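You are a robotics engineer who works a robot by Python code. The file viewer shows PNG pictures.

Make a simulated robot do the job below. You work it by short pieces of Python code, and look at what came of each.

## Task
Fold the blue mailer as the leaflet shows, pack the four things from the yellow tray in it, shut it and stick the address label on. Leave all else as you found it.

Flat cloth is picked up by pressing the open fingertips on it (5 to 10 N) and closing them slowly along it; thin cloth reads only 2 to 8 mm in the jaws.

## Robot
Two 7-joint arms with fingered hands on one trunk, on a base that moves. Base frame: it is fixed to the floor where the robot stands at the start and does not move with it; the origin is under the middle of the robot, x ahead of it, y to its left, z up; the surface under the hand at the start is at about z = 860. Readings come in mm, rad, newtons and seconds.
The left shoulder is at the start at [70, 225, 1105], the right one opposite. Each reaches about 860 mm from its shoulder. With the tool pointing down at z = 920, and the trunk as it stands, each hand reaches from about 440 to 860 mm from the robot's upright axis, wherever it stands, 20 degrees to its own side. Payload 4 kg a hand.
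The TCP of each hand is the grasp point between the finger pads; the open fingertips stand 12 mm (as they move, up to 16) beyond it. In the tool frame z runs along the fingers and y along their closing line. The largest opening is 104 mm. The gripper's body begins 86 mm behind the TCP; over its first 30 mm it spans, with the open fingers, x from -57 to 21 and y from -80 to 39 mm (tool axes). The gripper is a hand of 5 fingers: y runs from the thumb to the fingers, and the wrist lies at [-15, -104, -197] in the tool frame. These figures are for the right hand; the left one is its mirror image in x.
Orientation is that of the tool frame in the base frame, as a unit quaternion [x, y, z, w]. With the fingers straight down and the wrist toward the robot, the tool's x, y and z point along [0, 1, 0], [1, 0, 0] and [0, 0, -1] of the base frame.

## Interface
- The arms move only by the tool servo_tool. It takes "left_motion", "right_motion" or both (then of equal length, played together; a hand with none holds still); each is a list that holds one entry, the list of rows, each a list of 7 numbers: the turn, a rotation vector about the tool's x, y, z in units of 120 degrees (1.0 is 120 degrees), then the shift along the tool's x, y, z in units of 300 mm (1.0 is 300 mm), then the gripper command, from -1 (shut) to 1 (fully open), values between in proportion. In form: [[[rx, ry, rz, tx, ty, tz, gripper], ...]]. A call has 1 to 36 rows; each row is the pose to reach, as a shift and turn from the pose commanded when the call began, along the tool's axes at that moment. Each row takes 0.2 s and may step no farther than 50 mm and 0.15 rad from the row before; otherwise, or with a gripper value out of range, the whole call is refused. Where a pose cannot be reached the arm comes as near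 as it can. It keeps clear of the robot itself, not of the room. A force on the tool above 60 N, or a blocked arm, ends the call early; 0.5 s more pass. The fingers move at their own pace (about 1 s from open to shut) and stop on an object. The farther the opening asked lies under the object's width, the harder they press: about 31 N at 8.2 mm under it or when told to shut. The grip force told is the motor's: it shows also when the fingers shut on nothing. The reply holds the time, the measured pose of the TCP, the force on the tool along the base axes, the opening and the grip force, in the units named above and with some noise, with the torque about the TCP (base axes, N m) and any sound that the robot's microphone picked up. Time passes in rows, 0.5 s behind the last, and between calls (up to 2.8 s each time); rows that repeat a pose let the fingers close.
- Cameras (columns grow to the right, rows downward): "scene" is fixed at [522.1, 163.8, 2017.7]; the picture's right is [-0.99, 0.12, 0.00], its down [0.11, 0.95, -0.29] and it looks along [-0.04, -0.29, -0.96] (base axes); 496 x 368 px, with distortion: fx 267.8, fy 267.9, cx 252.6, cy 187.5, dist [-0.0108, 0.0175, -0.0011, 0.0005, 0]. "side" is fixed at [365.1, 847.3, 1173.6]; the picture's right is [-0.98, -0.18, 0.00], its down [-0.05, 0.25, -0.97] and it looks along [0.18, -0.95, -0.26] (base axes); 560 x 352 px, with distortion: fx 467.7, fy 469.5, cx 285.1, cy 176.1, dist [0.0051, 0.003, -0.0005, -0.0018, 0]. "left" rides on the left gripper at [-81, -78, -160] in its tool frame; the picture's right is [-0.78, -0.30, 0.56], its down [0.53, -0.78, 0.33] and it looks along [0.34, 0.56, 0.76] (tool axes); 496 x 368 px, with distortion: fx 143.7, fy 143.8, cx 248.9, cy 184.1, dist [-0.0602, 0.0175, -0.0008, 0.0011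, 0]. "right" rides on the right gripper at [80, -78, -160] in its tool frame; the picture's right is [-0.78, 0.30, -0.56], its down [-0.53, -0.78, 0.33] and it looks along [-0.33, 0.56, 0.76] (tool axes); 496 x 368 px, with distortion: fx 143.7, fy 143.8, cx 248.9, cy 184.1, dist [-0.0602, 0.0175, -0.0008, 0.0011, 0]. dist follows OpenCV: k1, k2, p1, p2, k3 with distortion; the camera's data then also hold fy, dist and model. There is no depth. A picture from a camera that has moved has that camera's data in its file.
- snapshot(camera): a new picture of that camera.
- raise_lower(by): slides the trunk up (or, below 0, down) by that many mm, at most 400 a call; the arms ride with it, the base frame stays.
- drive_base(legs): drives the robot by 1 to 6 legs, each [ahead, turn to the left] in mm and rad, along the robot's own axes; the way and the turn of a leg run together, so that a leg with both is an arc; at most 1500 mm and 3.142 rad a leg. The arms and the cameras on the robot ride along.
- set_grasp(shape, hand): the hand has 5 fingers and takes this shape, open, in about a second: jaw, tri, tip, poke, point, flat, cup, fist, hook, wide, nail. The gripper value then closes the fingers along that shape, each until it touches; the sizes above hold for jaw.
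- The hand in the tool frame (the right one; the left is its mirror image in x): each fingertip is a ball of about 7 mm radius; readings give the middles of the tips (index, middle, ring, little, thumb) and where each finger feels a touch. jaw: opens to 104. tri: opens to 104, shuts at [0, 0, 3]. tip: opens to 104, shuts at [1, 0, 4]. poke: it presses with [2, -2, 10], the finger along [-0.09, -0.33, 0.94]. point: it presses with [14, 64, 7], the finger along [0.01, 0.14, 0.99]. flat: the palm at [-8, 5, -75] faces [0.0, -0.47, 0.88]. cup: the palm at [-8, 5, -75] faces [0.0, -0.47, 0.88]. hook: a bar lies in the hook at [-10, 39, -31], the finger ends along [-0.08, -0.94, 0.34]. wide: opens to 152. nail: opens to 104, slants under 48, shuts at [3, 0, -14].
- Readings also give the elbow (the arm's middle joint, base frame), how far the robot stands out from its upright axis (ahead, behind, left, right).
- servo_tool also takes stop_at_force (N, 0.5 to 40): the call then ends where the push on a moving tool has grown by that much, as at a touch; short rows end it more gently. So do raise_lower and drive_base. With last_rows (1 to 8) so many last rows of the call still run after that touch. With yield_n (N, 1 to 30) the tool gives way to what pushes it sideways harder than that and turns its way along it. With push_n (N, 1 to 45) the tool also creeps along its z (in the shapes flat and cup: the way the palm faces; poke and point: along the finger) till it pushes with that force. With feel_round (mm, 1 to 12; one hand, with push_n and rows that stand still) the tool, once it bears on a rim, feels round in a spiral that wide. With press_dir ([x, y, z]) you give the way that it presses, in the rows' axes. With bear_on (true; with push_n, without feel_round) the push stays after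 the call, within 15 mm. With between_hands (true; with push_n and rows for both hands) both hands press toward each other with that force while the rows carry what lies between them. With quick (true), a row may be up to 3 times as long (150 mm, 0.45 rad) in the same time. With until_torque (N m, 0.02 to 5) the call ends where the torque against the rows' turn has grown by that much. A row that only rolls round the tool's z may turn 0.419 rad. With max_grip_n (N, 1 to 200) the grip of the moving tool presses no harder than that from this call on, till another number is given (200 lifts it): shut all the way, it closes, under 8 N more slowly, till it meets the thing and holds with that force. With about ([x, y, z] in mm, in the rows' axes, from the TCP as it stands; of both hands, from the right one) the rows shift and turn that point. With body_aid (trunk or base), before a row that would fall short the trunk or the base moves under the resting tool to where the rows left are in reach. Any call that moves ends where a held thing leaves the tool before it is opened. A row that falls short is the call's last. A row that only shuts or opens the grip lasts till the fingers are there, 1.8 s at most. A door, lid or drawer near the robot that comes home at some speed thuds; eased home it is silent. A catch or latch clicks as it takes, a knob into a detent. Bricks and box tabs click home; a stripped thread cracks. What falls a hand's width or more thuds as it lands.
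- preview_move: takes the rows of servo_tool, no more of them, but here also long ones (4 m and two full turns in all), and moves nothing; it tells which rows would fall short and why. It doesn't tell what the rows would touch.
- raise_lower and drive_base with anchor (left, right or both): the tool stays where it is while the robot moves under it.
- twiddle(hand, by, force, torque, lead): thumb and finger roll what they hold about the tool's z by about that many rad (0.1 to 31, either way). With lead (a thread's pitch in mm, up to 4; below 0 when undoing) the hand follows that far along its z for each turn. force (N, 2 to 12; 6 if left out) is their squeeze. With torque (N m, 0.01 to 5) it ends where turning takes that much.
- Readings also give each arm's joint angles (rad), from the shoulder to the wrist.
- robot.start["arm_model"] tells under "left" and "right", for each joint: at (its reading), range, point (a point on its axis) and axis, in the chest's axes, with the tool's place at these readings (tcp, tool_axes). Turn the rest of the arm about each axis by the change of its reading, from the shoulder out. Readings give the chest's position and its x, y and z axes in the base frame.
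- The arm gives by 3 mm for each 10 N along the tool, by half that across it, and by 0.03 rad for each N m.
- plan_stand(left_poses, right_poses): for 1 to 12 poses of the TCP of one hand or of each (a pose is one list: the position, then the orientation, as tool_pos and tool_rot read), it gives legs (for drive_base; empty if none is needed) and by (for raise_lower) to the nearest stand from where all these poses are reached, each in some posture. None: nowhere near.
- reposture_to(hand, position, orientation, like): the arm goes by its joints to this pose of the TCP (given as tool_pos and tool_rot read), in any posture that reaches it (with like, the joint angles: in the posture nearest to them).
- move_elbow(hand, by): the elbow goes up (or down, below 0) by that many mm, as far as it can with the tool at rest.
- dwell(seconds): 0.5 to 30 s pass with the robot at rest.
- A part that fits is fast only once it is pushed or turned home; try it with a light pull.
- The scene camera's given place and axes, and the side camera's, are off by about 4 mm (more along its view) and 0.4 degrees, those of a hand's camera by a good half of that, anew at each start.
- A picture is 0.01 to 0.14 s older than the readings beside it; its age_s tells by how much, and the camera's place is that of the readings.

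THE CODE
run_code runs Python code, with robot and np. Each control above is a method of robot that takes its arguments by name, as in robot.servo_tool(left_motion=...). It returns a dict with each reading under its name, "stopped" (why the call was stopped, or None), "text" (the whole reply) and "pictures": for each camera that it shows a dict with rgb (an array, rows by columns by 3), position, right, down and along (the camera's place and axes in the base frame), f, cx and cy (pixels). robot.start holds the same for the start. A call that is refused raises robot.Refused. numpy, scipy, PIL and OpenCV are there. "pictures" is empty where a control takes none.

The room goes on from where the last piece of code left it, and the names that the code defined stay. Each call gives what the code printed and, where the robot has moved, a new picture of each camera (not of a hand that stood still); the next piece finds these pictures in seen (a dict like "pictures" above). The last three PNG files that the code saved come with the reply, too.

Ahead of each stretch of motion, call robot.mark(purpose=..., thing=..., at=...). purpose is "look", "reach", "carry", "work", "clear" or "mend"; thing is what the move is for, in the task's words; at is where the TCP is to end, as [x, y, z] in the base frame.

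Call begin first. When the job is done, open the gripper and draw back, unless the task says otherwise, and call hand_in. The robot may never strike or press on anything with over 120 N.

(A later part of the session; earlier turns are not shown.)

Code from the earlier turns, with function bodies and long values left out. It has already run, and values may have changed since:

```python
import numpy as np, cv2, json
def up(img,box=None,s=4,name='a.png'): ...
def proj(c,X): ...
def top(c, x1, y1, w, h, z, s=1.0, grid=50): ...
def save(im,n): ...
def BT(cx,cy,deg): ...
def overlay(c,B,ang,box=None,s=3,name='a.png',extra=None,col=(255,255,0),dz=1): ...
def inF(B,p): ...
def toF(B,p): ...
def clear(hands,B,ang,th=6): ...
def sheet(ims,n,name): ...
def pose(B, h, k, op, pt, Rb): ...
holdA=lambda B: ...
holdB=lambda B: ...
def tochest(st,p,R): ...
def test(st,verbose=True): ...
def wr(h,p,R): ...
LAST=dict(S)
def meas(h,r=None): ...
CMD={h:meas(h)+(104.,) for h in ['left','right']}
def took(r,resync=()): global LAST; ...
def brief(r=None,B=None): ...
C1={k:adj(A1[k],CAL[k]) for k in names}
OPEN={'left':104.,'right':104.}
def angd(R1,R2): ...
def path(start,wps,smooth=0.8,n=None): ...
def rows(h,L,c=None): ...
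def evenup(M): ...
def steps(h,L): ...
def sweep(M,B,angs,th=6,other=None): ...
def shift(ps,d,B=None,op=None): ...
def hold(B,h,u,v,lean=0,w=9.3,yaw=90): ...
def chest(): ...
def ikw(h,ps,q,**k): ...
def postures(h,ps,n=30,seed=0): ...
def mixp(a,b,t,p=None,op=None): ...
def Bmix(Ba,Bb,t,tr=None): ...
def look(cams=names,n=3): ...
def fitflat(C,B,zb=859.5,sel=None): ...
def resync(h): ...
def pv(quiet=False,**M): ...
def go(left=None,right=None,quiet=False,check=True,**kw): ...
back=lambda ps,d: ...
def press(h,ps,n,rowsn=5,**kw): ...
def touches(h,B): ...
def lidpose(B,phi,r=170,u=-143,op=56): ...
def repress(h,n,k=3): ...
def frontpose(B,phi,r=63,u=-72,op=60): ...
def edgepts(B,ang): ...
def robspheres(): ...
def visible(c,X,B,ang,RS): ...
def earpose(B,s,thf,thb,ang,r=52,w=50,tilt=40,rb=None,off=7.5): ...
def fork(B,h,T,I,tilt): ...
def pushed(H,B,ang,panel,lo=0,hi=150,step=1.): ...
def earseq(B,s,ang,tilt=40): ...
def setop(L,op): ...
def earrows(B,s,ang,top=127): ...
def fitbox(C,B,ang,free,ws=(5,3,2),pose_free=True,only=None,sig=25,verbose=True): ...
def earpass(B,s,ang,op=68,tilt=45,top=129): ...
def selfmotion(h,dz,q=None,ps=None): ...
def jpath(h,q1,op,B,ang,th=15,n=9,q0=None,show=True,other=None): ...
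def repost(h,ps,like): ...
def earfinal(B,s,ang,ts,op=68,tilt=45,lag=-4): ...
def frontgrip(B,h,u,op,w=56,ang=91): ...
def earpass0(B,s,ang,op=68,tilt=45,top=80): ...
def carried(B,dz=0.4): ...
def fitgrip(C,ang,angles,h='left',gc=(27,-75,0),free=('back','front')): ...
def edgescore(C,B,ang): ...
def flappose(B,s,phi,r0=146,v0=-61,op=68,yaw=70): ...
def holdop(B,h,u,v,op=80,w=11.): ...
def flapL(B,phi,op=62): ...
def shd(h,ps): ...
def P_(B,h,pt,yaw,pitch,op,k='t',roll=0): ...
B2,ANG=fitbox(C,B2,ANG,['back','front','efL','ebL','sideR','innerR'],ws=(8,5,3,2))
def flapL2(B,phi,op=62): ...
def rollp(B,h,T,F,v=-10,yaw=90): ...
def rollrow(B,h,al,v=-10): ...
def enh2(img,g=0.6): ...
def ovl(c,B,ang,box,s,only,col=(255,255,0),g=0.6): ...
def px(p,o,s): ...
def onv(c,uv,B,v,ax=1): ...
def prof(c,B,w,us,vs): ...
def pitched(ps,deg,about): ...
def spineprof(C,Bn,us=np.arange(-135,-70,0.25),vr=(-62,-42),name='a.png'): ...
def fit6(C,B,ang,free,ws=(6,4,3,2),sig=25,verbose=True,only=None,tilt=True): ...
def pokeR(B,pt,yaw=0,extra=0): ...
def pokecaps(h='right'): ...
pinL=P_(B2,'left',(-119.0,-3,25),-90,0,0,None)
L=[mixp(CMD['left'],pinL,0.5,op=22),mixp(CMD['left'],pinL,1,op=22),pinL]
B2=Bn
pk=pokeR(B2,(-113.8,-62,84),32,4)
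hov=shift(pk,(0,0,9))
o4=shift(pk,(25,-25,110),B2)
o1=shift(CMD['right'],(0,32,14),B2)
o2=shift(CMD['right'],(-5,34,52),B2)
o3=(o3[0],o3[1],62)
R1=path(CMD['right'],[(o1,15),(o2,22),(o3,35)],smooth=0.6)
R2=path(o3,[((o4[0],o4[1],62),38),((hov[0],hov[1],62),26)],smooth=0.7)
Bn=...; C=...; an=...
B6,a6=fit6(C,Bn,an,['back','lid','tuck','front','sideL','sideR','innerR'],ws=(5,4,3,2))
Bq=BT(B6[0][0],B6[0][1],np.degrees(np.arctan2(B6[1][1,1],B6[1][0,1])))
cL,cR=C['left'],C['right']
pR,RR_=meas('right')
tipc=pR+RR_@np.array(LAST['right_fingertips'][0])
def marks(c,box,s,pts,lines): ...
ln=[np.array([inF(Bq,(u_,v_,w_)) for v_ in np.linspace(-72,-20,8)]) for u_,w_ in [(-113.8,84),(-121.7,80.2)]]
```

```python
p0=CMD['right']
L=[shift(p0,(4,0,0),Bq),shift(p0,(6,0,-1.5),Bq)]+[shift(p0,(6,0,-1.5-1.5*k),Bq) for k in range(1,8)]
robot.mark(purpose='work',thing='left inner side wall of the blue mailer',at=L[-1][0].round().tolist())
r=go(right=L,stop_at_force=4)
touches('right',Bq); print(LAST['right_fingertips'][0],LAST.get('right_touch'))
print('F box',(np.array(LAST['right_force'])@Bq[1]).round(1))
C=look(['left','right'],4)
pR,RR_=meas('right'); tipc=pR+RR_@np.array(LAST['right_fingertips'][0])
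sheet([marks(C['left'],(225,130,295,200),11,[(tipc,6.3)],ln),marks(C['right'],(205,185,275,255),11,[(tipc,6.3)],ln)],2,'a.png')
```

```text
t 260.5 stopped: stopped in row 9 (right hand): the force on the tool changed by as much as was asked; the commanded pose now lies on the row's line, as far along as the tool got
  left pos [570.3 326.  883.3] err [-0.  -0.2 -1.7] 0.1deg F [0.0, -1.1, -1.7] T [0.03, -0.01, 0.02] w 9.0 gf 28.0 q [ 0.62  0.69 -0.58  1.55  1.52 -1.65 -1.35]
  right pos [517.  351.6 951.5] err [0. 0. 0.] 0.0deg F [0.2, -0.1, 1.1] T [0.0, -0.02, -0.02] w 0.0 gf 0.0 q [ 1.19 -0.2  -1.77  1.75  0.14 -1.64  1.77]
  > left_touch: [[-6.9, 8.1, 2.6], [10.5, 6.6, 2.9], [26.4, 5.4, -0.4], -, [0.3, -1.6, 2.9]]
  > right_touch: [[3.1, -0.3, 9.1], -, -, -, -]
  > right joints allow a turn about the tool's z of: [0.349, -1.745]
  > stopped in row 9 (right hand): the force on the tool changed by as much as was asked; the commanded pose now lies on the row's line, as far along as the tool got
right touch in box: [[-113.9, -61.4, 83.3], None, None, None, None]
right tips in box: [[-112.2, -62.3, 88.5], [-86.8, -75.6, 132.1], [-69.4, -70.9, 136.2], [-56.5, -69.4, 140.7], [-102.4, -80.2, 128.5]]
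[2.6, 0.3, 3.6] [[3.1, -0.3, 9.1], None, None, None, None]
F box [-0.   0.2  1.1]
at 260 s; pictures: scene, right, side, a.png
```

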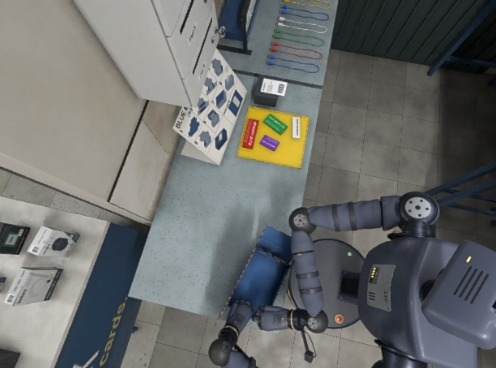

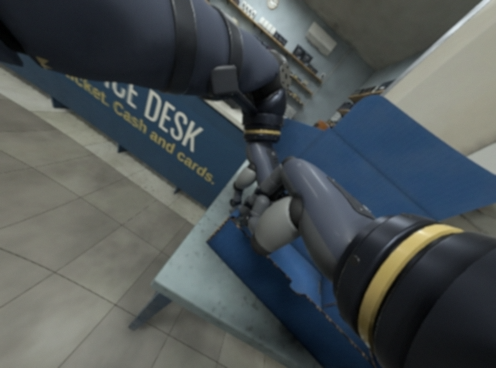

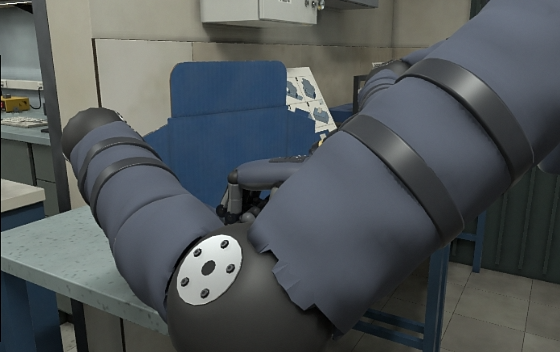

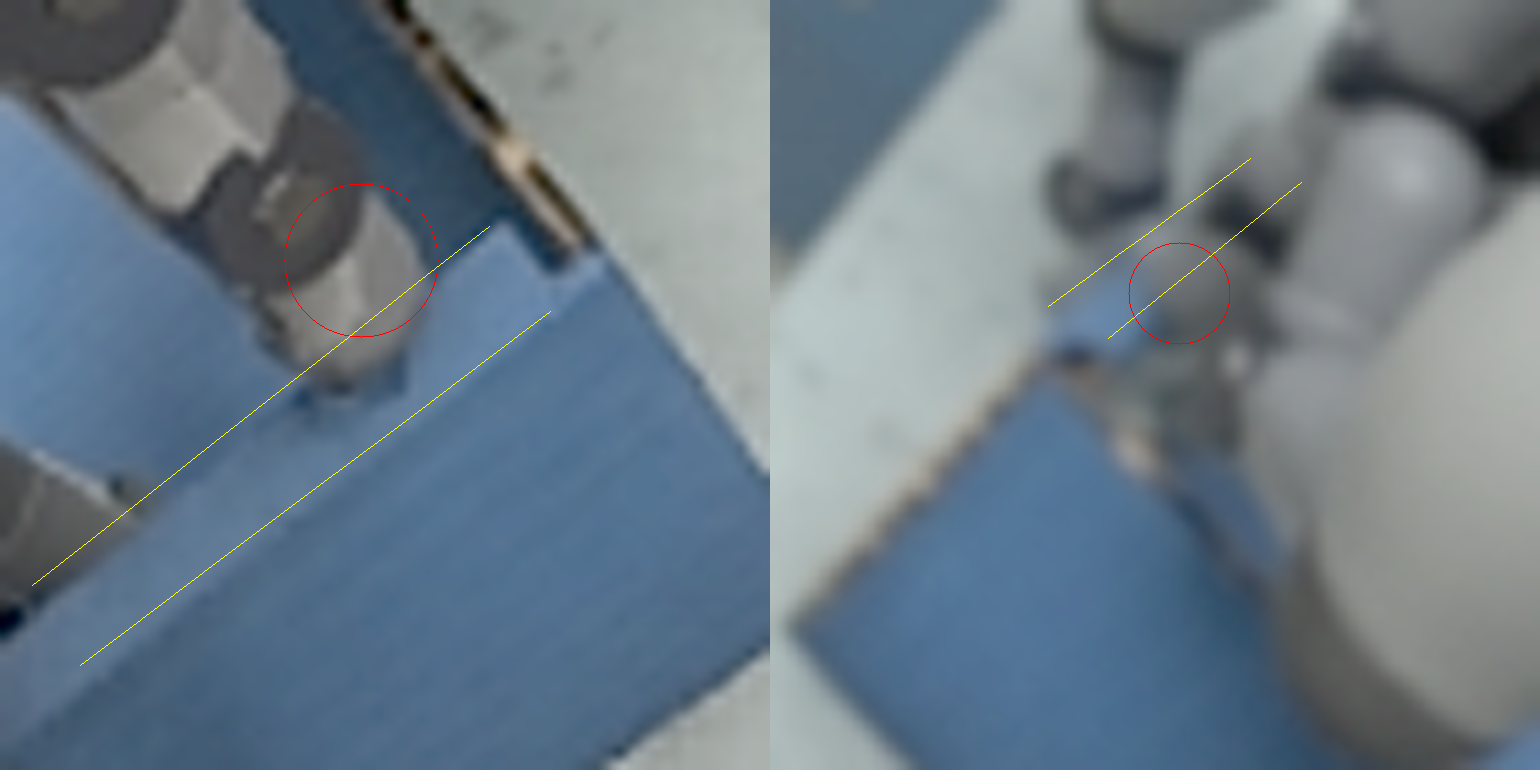

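```python
p0=CMD['right']
L=[shift(p0,(-0.6,0,-2.5*k),Bq) for k in range(1,10)]
robot.mark(purpose='work',thing='left inner side wall of the blue mailer',at=L[-1][0].round().tolist())
r=go(right=L,stop_at_force=34)
touches('right',Bq); touches('left',Bq); print(LAST['right_fingertips'][0],LAST.get('right_touch'))
print('F box',(np.array(LAST['right_force'])@Bq[1]).round(1),(np.array(LAST['left_force'])@Bq[1]).round(1))
C=look(['left','right'],4)
pR,RR_=meas('right'); tipc=pR+RR_@np.array(LAST['right_fingertips'][0])
sheet([marks(C['left'],(225,130,295,200),11,[(tipc,6.3)],ln),marks(C['right'],(205,185,275,255),11,[(tipc,6.3)],ln)],2,'a.png')
```

```text
t 262.8 stopped: None
  left pos [571. 325. 881.] err [ 0.7 -1.2 -4. ] 0.3deg F [5.0, -0.7, -5.0] T [0.02, 0.0, 0.05] w 8.9 gf 28.3 q [ 0.62  0.69 -0.58  1.54  1.51 -1.65 -1.36]
  right pos [515.3 353.5 948. ] err [-2.1  1.4 19. ] 2.1deg F [-3.7, -0.4, 32.7] T [0.01, -0.3, 0.02] w 0.0 gf 0.1 q [ 0.95 -0.16 -1.63  1.74 -0.11 -1.62  1.55]
  > left_touch: [[-7.3, 7.5, 3.5], [10.3, 6.9, 3.0], [26.6, 5.3, 0.1], -, [-0.3, -1.9, 0.5]]
  > right_touch: [[1.0, 5.1, 10.1], -, -, -, -]
  > right joints allow a turn about the tool's z of: [0.175, -1.745]
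right touch in box: [[-115.4, -58.1, 81.1], None, None, None, None]
right tips in box: [[-114.1, -61.4, 85.7], [-85.9, -78.7, 127.7], [-68.5, -73.9, 131.3], [-55.4, -72.4, 135.4], [-101.6, -83.4, 124.5]]
left touch in box: [[-113.6, -10.8, 17.5], [-113.6, 6.8, 18.0], [-114.7, 23.1, 20.9], None, [-122.7, -3.5, 20.5]]
left tips in box: [[-108.8, -9.5, 17.6], [-108.8, 7.2, 18.3], [-110.4, 23.7, 20.9], [-107.2, 38.3, 33.1], [-127.1, -2.3, 18.6]]
[2.1, 3.8, 4.5] [[1.0, 5.1, 10.1], None, None, None, None]
F box [ 2.6 -2.7 32.7] [-2.5  4.4 -5. ]
at 263 s; pictures: scene, right, side, a.png
```

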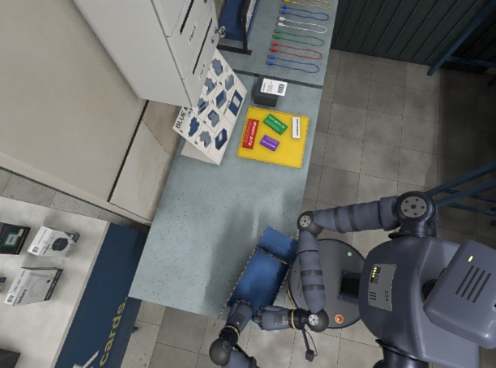

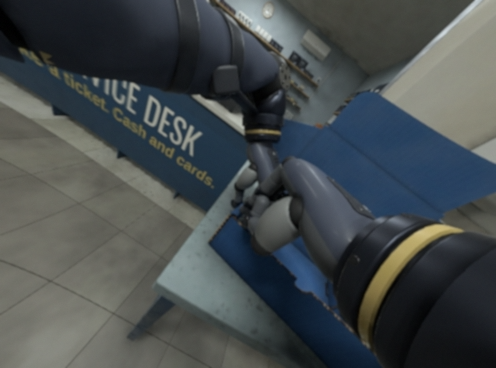

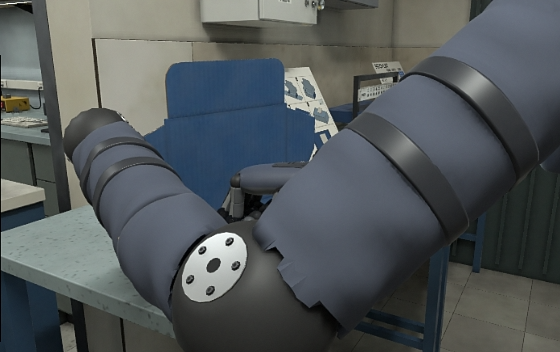

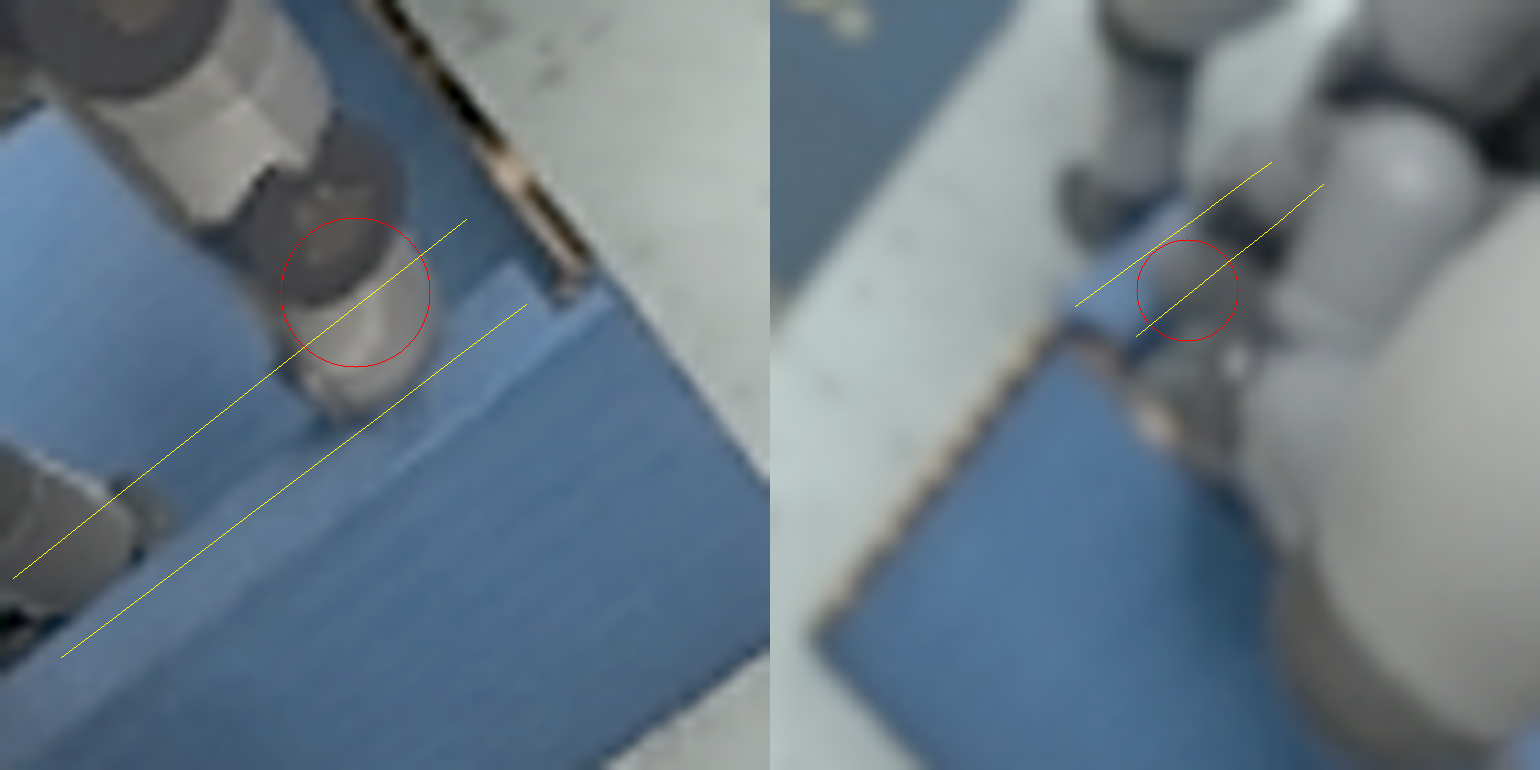

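```python
Cp=C
def stripw(c,B,vr,us=np.arange(-135,-95,0.25)):
    p=prof(c,B,78.,us,np.arange(*vr,0.5)).mean(0); g=np.linalg.norm(np.gradient(p,axis=0),axis=1)
    return [(float(us[i]),float(round(g[i],1))) for i in range(2,len(us)-2) if g[i]==g[max(0,i-5):i+6].max() and g[i]>0.9]
C=look(['scene','side','left','right'],8)
for vr in [(-70,-67),(-42,-38),(-34,-30),(-26,-22)]: print(vr,stripw(C['left'],Bq,vr))
print(stripw(C['right'],Bq,(-72,-68)),toF(Bq,C['left']['position']).round(),toF(Bq,C['right']['position']).round())
spineprof(C,Bq)
B6,a6=fit6(C,Bq,an,['back','lid','tuck','front','sideL','sideR','innerR'],ws=(5,4,3,2))
overlay(C['side'],B6,a6,(60,0,460,352),2,'b.png'); overlay(C['scene'],B6,a6,(190,200,340,368),5,'c.png')
```

```text
(-70, -67) [(-125.5, 6.7), (-119.0, 1.6), (-115.25, 6.5), (-101.5, 2.0)]
(-42, -38) [(-126.5, 2.8), (-116.5, 3.5), (-100.75, 0.9)]
(-34, -30) [(-132.25, 1.2), (-126.25, 2.8), (-121.5, 0.9), (-116.75, 5.2), (-106.5, 4.1)]
(-26, -22) [(-127.0, 3.3), (-117.0, 7.1), (-103.25, 3.0), (-100.5, 5.3), (-97.75, 3.1)]
[(-125.25, 2.5), (-121.25, 4.5), (-117.0, 1.4), (-114.0, 2.4), (-111.0, 3.1), (-107.5, 1.0), (-103.5, 2.2), (-96.75, 1.0)] [-205.  -83.  182.] [ -99. -214.  209.]
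left [-205.  -83.  182.] [(-126.0, 4.3), (-120.0, 3.0), (-113.75, 1.9), (-111.25, 1.7), (-106.25, 3.6), (-86.75, 6.5), (-75.75, 2.3)]
right [ -99. -214.  209.] [(-132.25, 1.7), (-129.75, 1.8), (-125.25, 5.7), (-120.5, 2.3), (-115.75, 2.1), (-111.25, 1.5), (-105.5, 1.6), (-100.25, 4.2)]
{'scene': 301, 'side': 87, 'left': 175, 'right': 97} d(u,v,w) [-5.1  2.5  4.3] rot [-2.3 -1.1  2.2] {'back': 94.4, 'lid': -2.1, 'tuck': 2.7, 'front': 88.0, 'sideL': 91.8, 'sideR': 48.1, 'innerR': 13.9} med 0.8 centre [505.  229.9 864.3] dir -35.5
at 263 s; pictures: a.png, b.png, c.png
```

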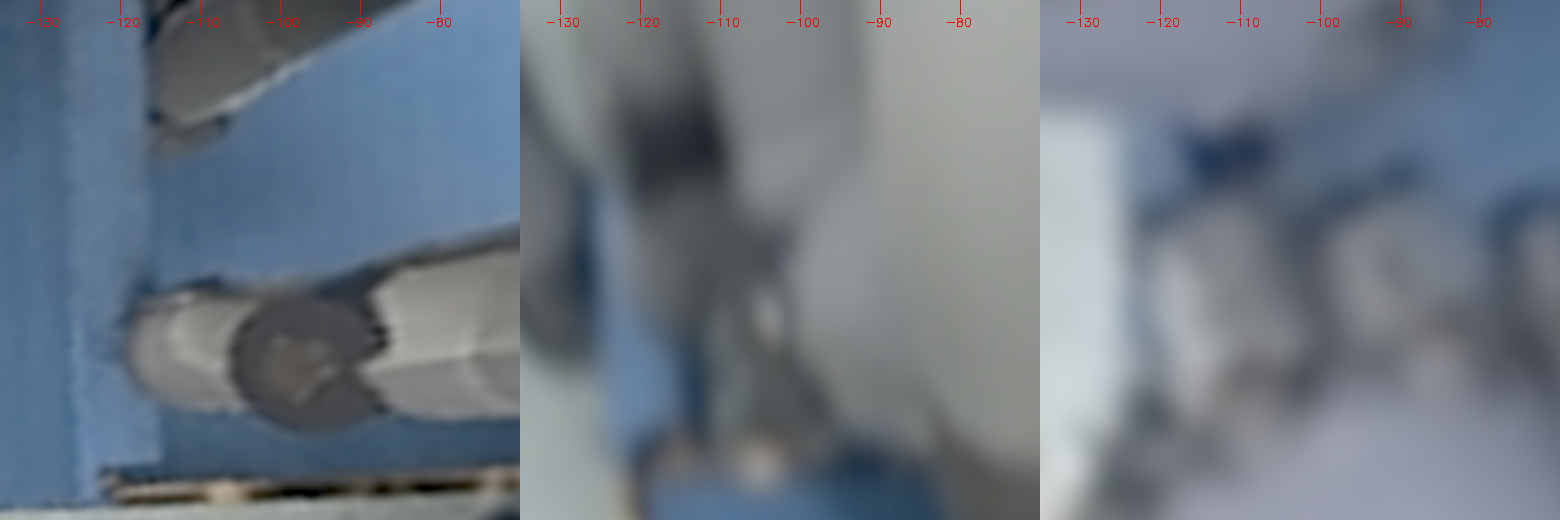

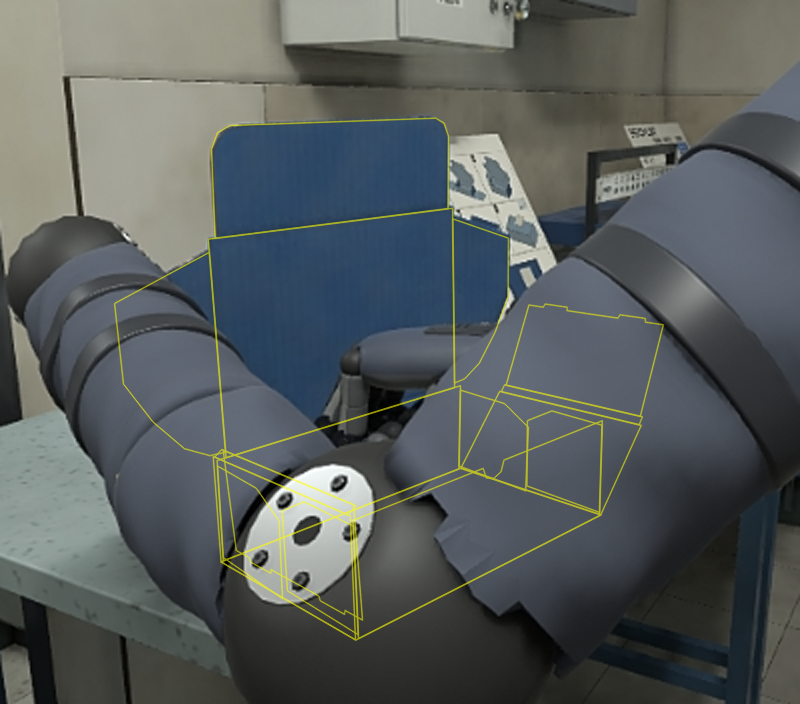

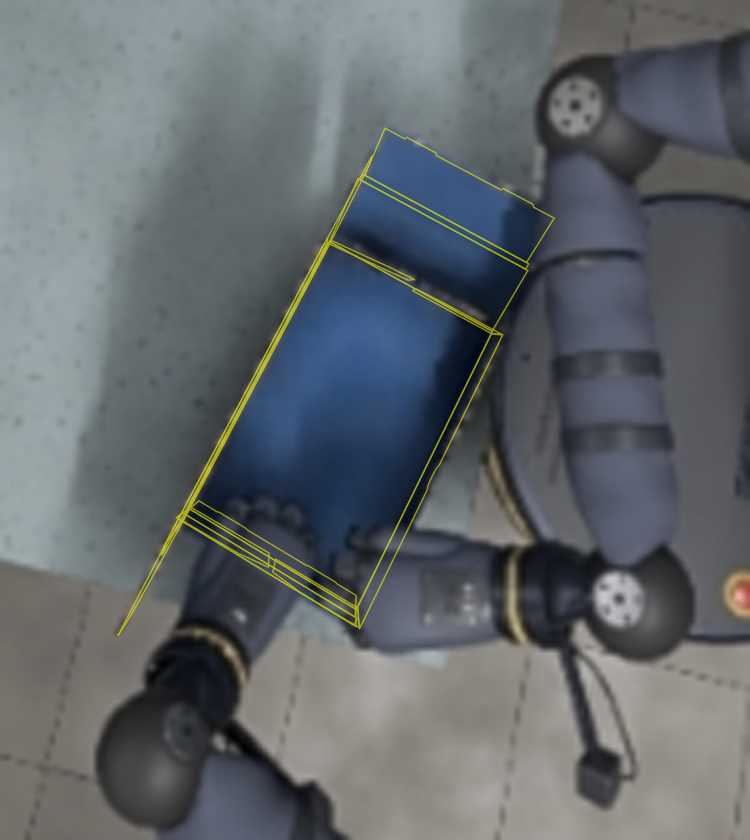

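```python
pr=shift(CMD['right'],(1.5,1,-1),Bq); pl=shift(CMD['left'],(0,0,-2))
robot.mark(purpose='work',thing='left inner side wall of the blue mailer',at=pr[0].round().tolist())
r=go(right=[pr]*4,left=setop([pl]*4,0),max_grip_n=7)
touches('right',Bq); touches('left',Bq)
print('F box',(np.array(LAST['right_force'])@Bq[1]).round(1),(np.array(LAST['left_force'])@Bq[1]).round(1))
C=look(['left','right'],6)
for vr in [(-70,-67),(-34,-30),(-26,-22)]: print(vr,stripw(C['left'],Bq,vr))
pR,RR_=meas('right'); tipc=pR+RR_@np.array(LAST['right_fingertips'][0])
sheet([marks(C['left'],(225,130,295,200),11,[(tipc,6.3)],ln),marks(C['right'],(205,185,275,255),11,[(tipc,6.3)],ln)],2,'a.png')
```

```text
t 264.7 stopped: None
  left pos [569.  326.4 883. ] err [-1.3  0.2  0. ] 0.2deg F [0.2, -0.5, -2.2] T [0.0, 0.01, 0.04] w 11.4 gf 7.3 q [ 0.62  0.69 -0.58  1.55  1.51 -1.65 -1.36]
  right pos [517.  351.  945.4] err [-0.2  0.7 17.4] 1.8deg F [0.1, -2.0, 30.6] T [0.03, -0.18, -0.02] w 0.0 gf 0.0 q [ 0.92 -0.16 -1.61  1.74 -0.13 -1.61  1.53]
  > left_mean force: [0.11, 0.04, -2.33]
  > left_touch: [[-5.9, 6.9, 3.1], [9.8, 6.3, 3.4], [28.4, 4.1, -0.1], -, [1.4, -2.8, 1.8]]
  > right_mean force: [-0.92, -1.63, 31.14]
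  > right_touch: [[1.9, 4.1, 9.3], -, -, -, -]
  > left joints allow a turn about the tool's z of: [2.094, -1.571]
  > right joints allow a turn about the tool's z of: [0.175, -1.745]
right touch in box: [[-114.5, -56.7, 78.9], None, None, None, None]
right tips in box: [[-110.9, -60.8, 83.7], [-85.1, -75.8, 125.2], [-67.7, -71.1, 128.9], [-54.7, -69.6, 133.0], [-100.9, -80.5, 121.9]]
left touch in box: [[-114.0, -11.9, 19.9], [-114.1, 3.8, 19.6], [-115.6, 22.5, 23.2], None, [-123.4, -4.2, 21.2]]
left tips in box: [[-108.7, -11.9, 19.7], [-109.0, 5.1, 19.8], [-110.1, 21.2, 22.9], [-108.4, 35.3, 35.0], [-129.1, -4.4, 20.4]]
F box [ 1.5  1.3 30.6] [ 0.3  0.5 -2.2]
(-70, -67) [(-134.0, 1.0), (-123.5, 6.7), (-117.75, 1.4), (-114.5, 4.1), (-102.0, 1.5), (-100.0, 1.2)]
(-34, -30) [(-124.75, 2.4), (-116.0, 5.8), (-112.25, 2.7), (-110.0, 1.3), (-107.5, 1.4), (-103.75, 3.5)]
(-26, -22) [(-128.75, 1.1), (-124.5, 3.8), (-116.25, 13.3), (-100.25, 2.4), (-97.75, 3.4)]
at 265 s; pictures: scene, side, a.png
```

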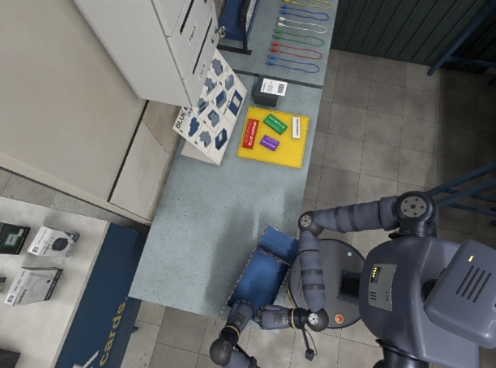

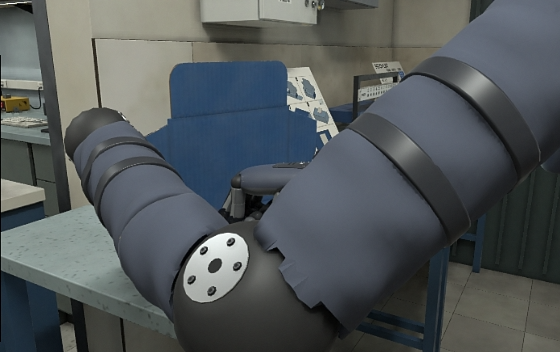

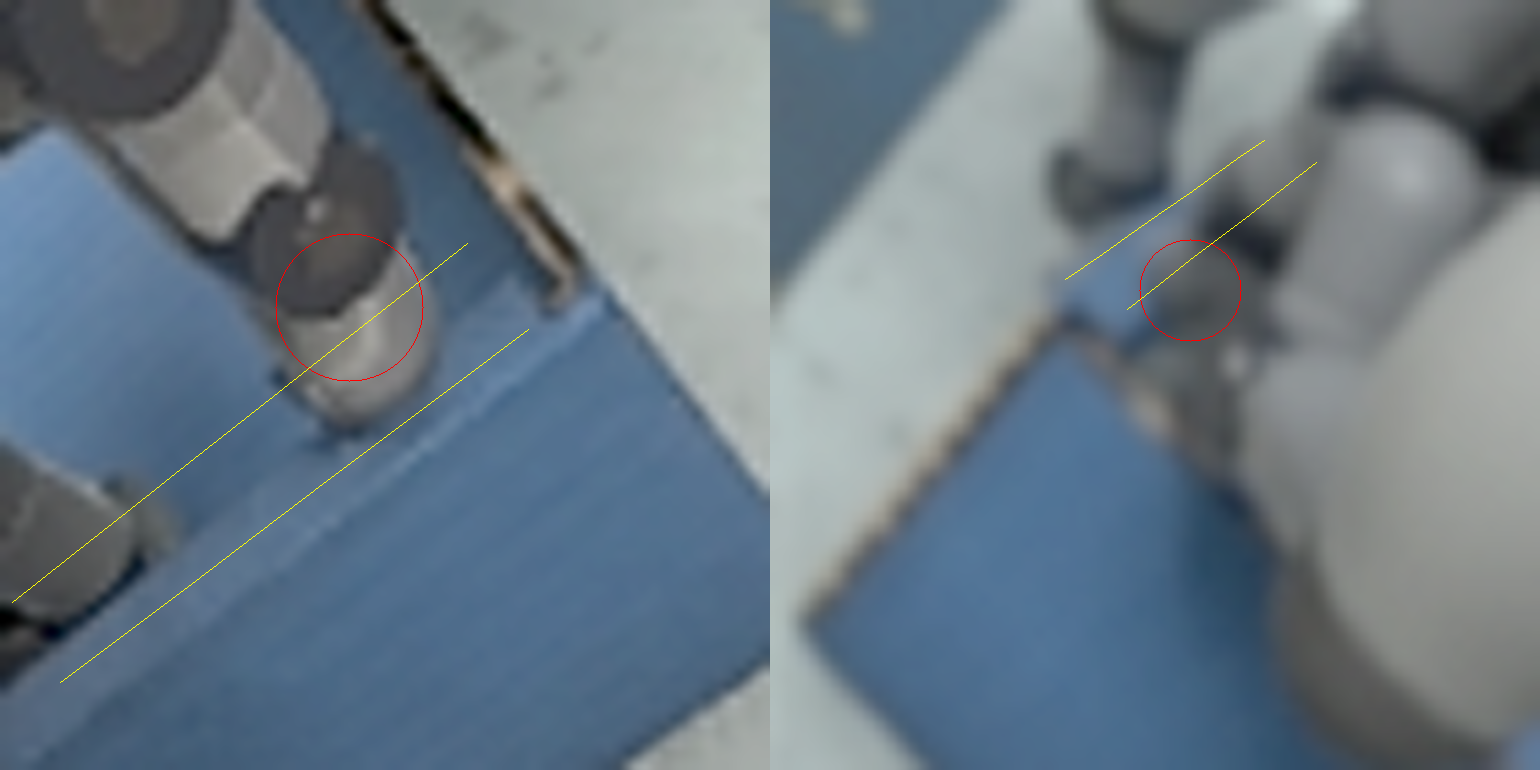

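```python
pr=shift(CMD['right'],(-1.5,0,-2),Bq); pl=shift(CMD['left'],(1.5,0,2),Bq)
robot.mark(purpose='work',thing='left inner side wall of the blue mailer',at=pr[0].round().tolist())
r=go(right=[pr]*4,left=setop([pl]*2,16)+setop([pl]*2,23))
touches('right',Bq); touches('left',Bq)
print('F box',(np.array(LAST['right_force'])@Bq[1]).round(1),(np.array(LAST['left_force'])@Bq[1]).round(1))
C=look(['left','right','scene'],6)
for vr in [(-70,-67),(-34,-30),(-26,-22)]: print(vr,stripw(C['left'],Bq,vr))
pR,RR_=meas('right'); tipc=pR+RR_@np.array(LAST['right_fingertips'][0])
sheet([marks(C['left'],(225,130,295,200),11,[(tipc,6.3)],ln),marks(C['right'],(205,185,275,255),11,[(tipc,6.3)],ln)],2,'a.png')
```

```text
t 267.2 stopped: None
  left pos [571.7 326.1 882.5] err [ 2.3  1.1 -2.5] 0.2deg F [0.1, 0.0, -0.1] T [0.02, -0.02, 0.01] w 23.8 gf 0.0 q [ 0.62  0.68 -0.58  1.54  1.51 -1.65 -1.36]
  right pos [516.6 352.9 946.1] err [-1.6  1.4 20.1] 2.2deg F [-3.7, 0.6, 31.6] T [0.08, -0.32, 0.01] w 0.0 gf 0.0 q [ 0.92 -0.16 -1.62  1.74 -0.13 -1.61  1.53]
  > left_mean force: [0.13, 0.33, -0.34]
  > right_mean force: [-3.25, -0.31, 32.17]
  > right_touch: [[1.7, 6.1, 9.4], -, -, -, -]
  > left joints allow a turn about the tool's z of: [2.094, -1.571]
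  > right joints allow a turn about the tool's z of: [0.175, -1.745]
right touch in box: [[-116.6, -56.5, 80.4], None, None, None, None]
right tips in box: [[-113.4, -60.3, 84.3], [-86.1, -77.2, 125.7], [-68.7, -72.4, 129.4], [-55.6, -70.9, 133.4], [-101.9, -81.9, 122.6]]
left tips in box: [[-104.8, -9.8, 17.9], [-102.8, 7.4, 18.1], [-101.9, 23.2, 22.0], [-99.3, 39.2, 34.2], [-142.2, -2.8, 20.3]]
F box [ 1.8 -3.3 31.6] [-0.1  0.1 -0.1]
(-70, -67) [(-133.75, 1.0), (-124.25, 6.8), (-118.0, 1.1), (-115.0, 6.6), (-103.0, 1.1), (-100.25, 1.1)]
(-34, -30) [(-125.0, 3.4), (-121.75, 1.3), (-116.0, 5.1), (-107.5, 2.1), (-105.75, 2.0), (-102.0, 1.3)]
(-26, -22) [(-129.0, 1.0), (-125.0, 5.7), (-117.0, 7.8), (-114.25, 7.9), (-111.0, 6.7), (-101.5, 1.8), (-99.0, 4.2), (-96.25, 3.2)]
at 267 s; pictures: scene, left, side, a.png
```

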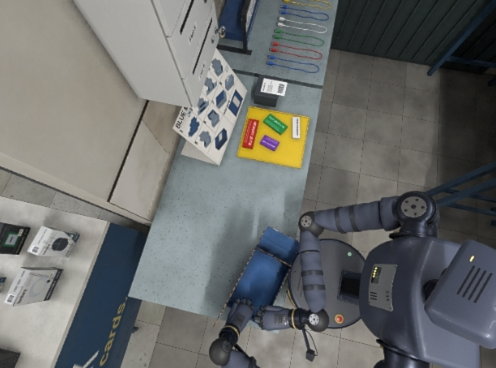

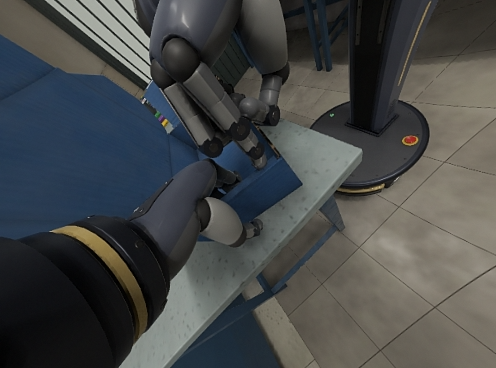

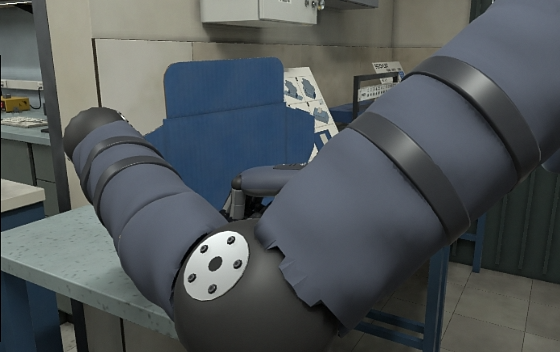

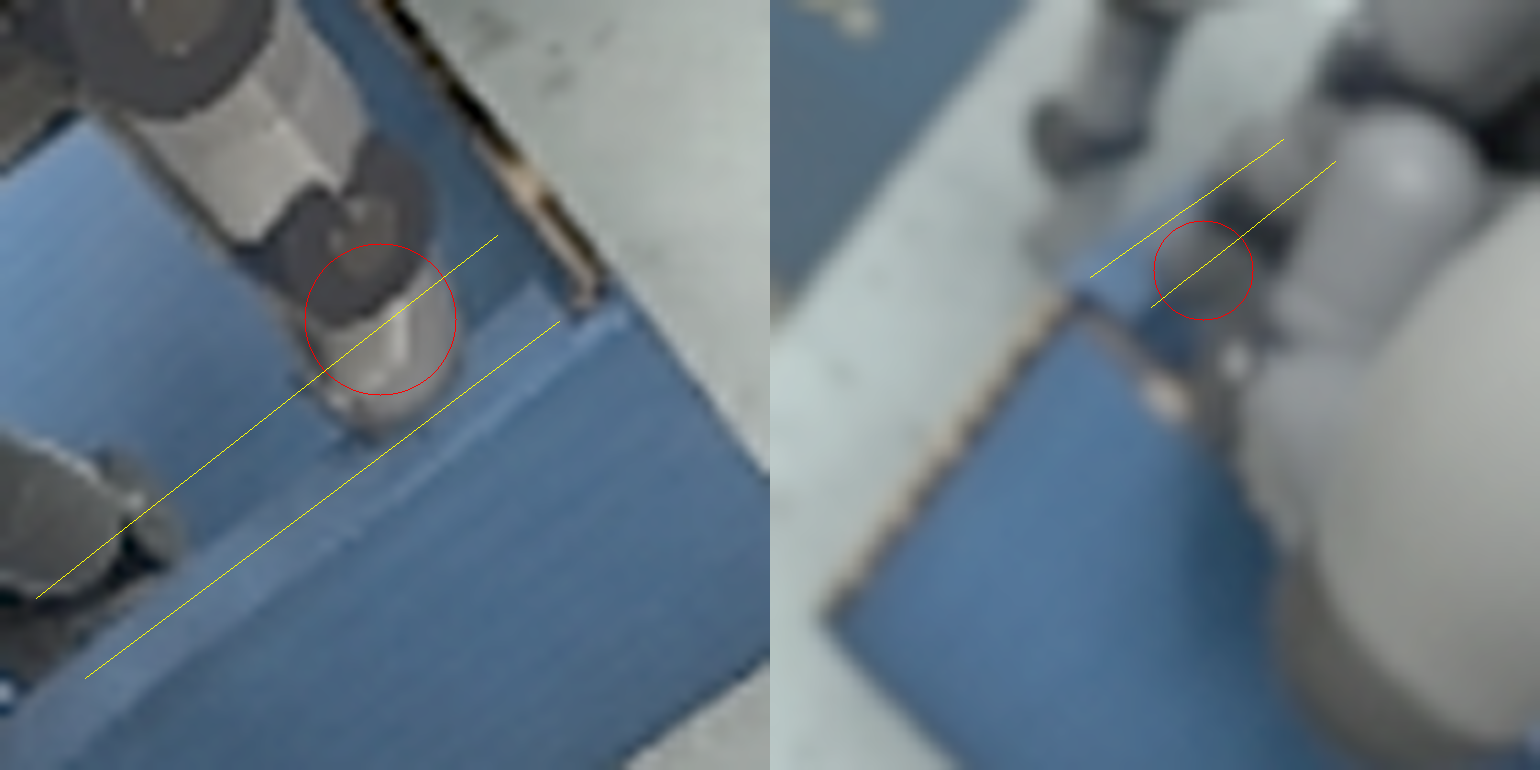

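```python
p0=CMD['right']
L=[shift(p0,(0,0,z),Bq) for z in (4,8,12,16,20,24,30,38)]
robot.mark(purpose='clear',thing='left inner side wall of the blue mailer',at=L[-1][0].round().tolist())
r=go(right=L)
touches('left',Bq)
C=look(['left','right','scene','side'],6)
for vr in [(-70,-67),(-34,-30),(-26,-22)]: print(vr,stripw(C['left'],Bq,vr))
B6,a6=fit6(C,BT(504,230,-35.8),{**ANG,'back':90,'lid':0,'spineL':75,'innerL':105},['back','lid','tuck','front','sideL','sideR','innerR'],ws=(5,4,3,2))
overlay(C['left'],B6,a6,(150,60,380,260),4,'a.png'); up(enh2(C['scene']['rgb']),(205,235,305,345),8,'c.png'); up(enh2(C['right']['rgb']),(180,180,380,368),5,'b.png')
```

```text
t 269.3 stopped: None
  left pos [573.  326.8 882.3] err [ 3.6  1.8 -2.7] 0.2deg F [0.4, 0.1, 0.4] T [-0.03, 0.0, 0.02] w 23.8 gf 0.0 q [ 0.62  0.69 -0.58  1.54  1.51 -1.65 -1.36]
  right pos [519.1 350.  963.8] err [ 0.9 -1.5 -0.2] 0.2deg F [-0.5, -0.2, -0.3] T [0.02, -0.01, 0.02] w 0.0 gf 0.1 q [ 0.94 -0.17 -1.56  1.76 -0.08 -1.66  1.48]
  > right joints allow a turn about the tool's z of: [0.175, -1.571]
left tips in box: [[-106.2, -9.2, 17.7], [-104.2, 8.0, 17.9], [-103.2, 23.8, 21.8], [-100.7, 39.8, 33.9], [-143.5, -2.2, 20.1]]
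(-70, -67) [(-123.25, 7.0), (-120.5, 1.3), (-117.25, 1.4), (-114.25, 9.7)]
(-34, -30) [(-123.75, 4.1), (-115.5, 3.2), (-112.0, 1.2), (-107.25, 1.0)]
(-26, -22) [(-129.75, 1.1), (-128.25, 1.0), (-123.75, 3.8), (-120.75, 0.9), (-119.25, 1.0), (-116.0, 7.2), (-108.5, 1.0), (-106.0, 2.0), (-104.0, 5.0), (-97.25, 2.6)]
{'left': 197, 'right': 203, 'scene': 379, 'side': 89} d(u,v,w) [ 0.7  2.1 -1.2] rot [ 0.8 -0.2  0.4] {'back': 91.4, 'lid': -0.7, 'tuck': 0.4, 'front': 91.4, 'sideL': 89.6, 'sideR': 49.7, 'innerR': 11.0} med 0.72 centre [505.3 228.2 858.8] dir -35.4
at 269 s; pictures: scene, right, left, side, a.png, c.png, b.png
```

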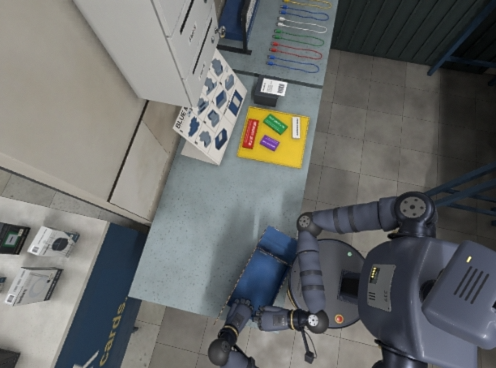

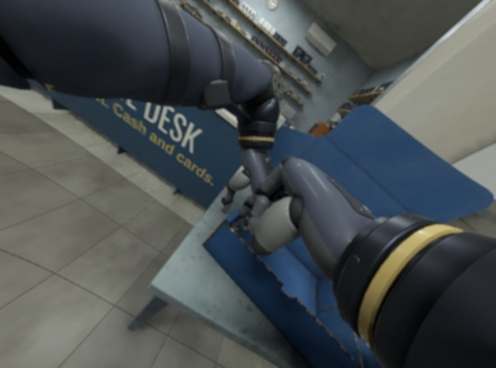

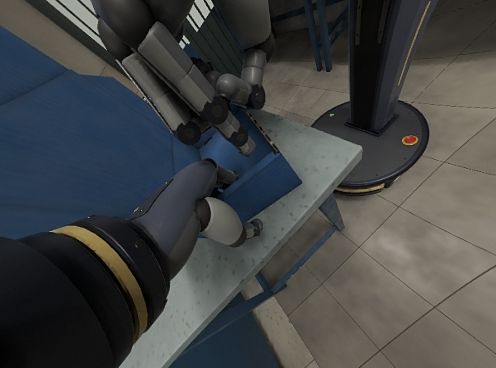

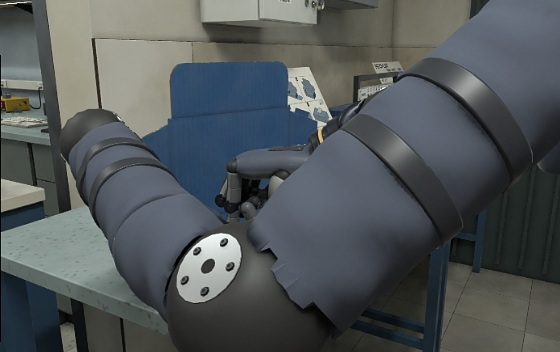

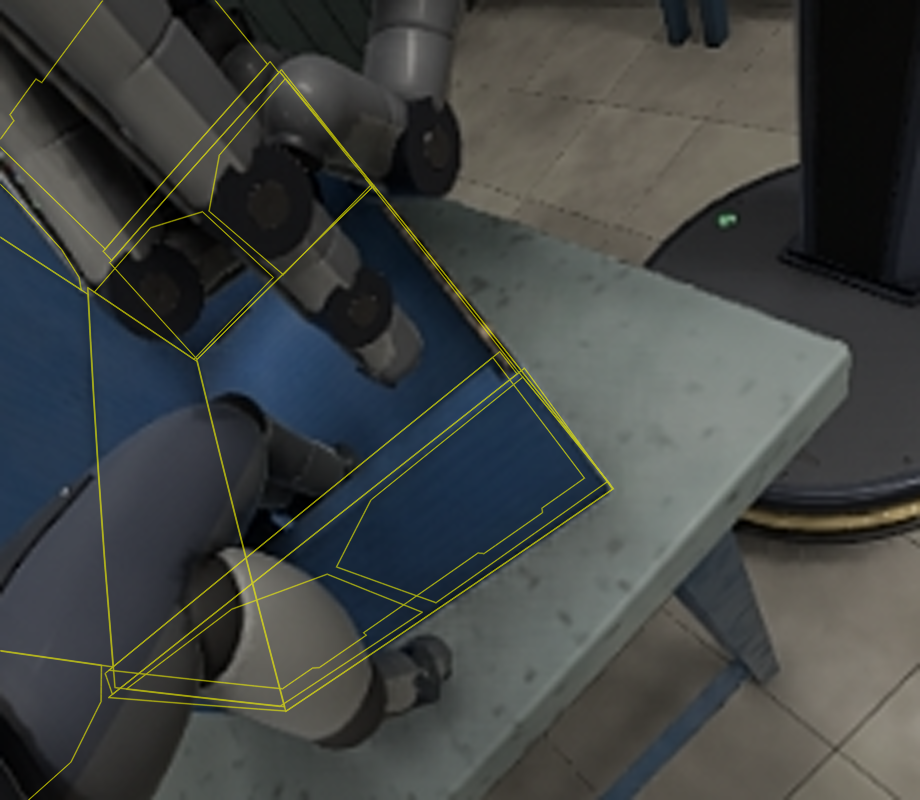

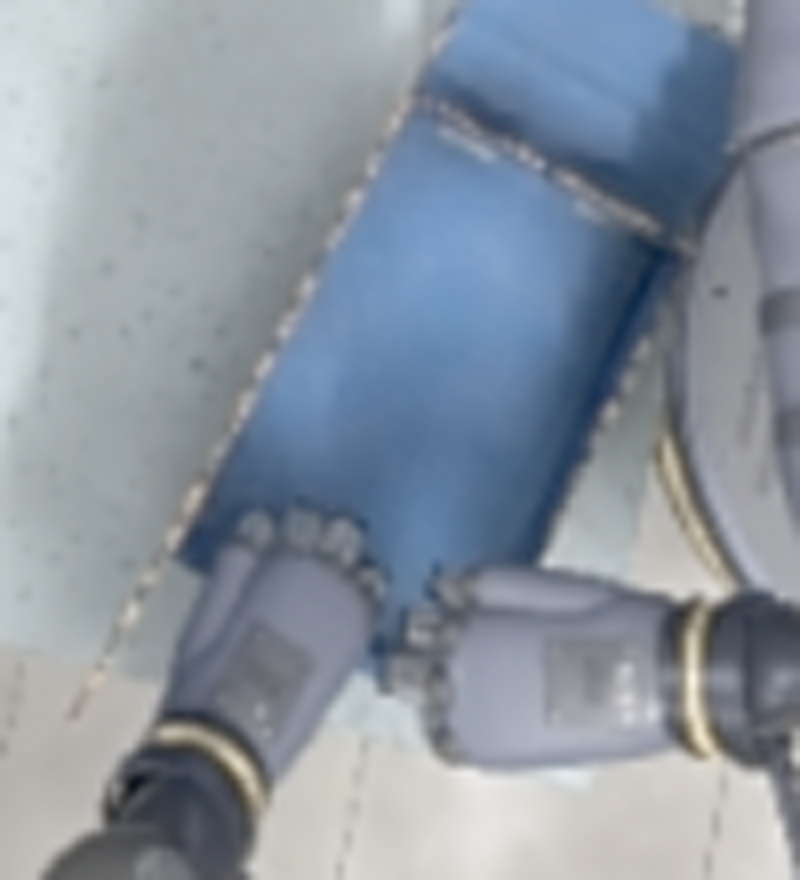

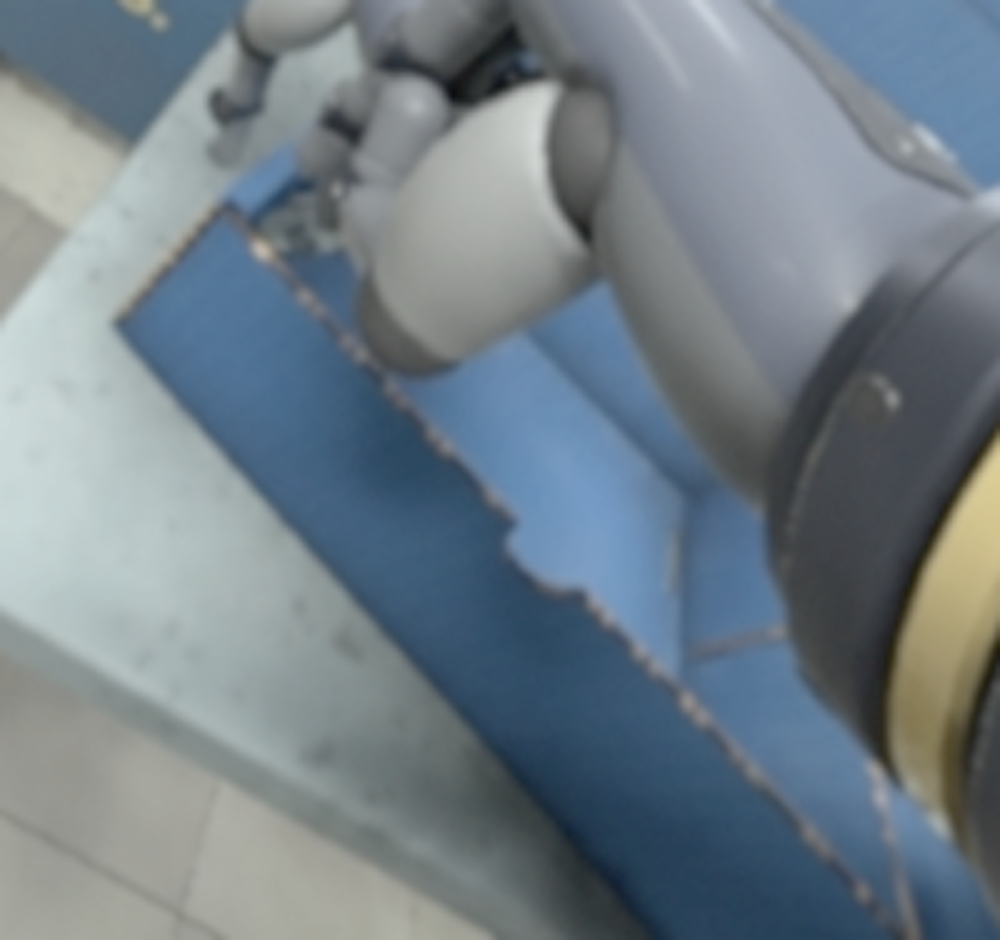

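```python
B2=BT(505.3,228.4,-35.5); ANG.update(back=91,lid=0,tuck=0,front=91,sideL=90,spineL=90,innerL=90,efL=90,ebL=90,sideR=53,innerR=4,spineR=3,efR=91,ebR=87)
CS=look(['scene'],30)['scene']
print(C1.keys(), C1['side']['position'], C['side']['position'])
up(enh2(CS['rgb'],0.9),(228,66,322,172),9,'a.png')
s1=C1['side']; up(s1['rgb'],(320,115,460,200),9,'b.png')
im=top(CS,560,-220,540,400,875,s=2.2,grid=50); save(im,'c.png')
```

```text
dict_keys(['scene', 'side', 'left', 'right']) [ 367.913  845.257 1172.22 ] [ 367.913  845.257 1172.22 ]
at 269 s; pictures: a.png, b.png, c.png
```

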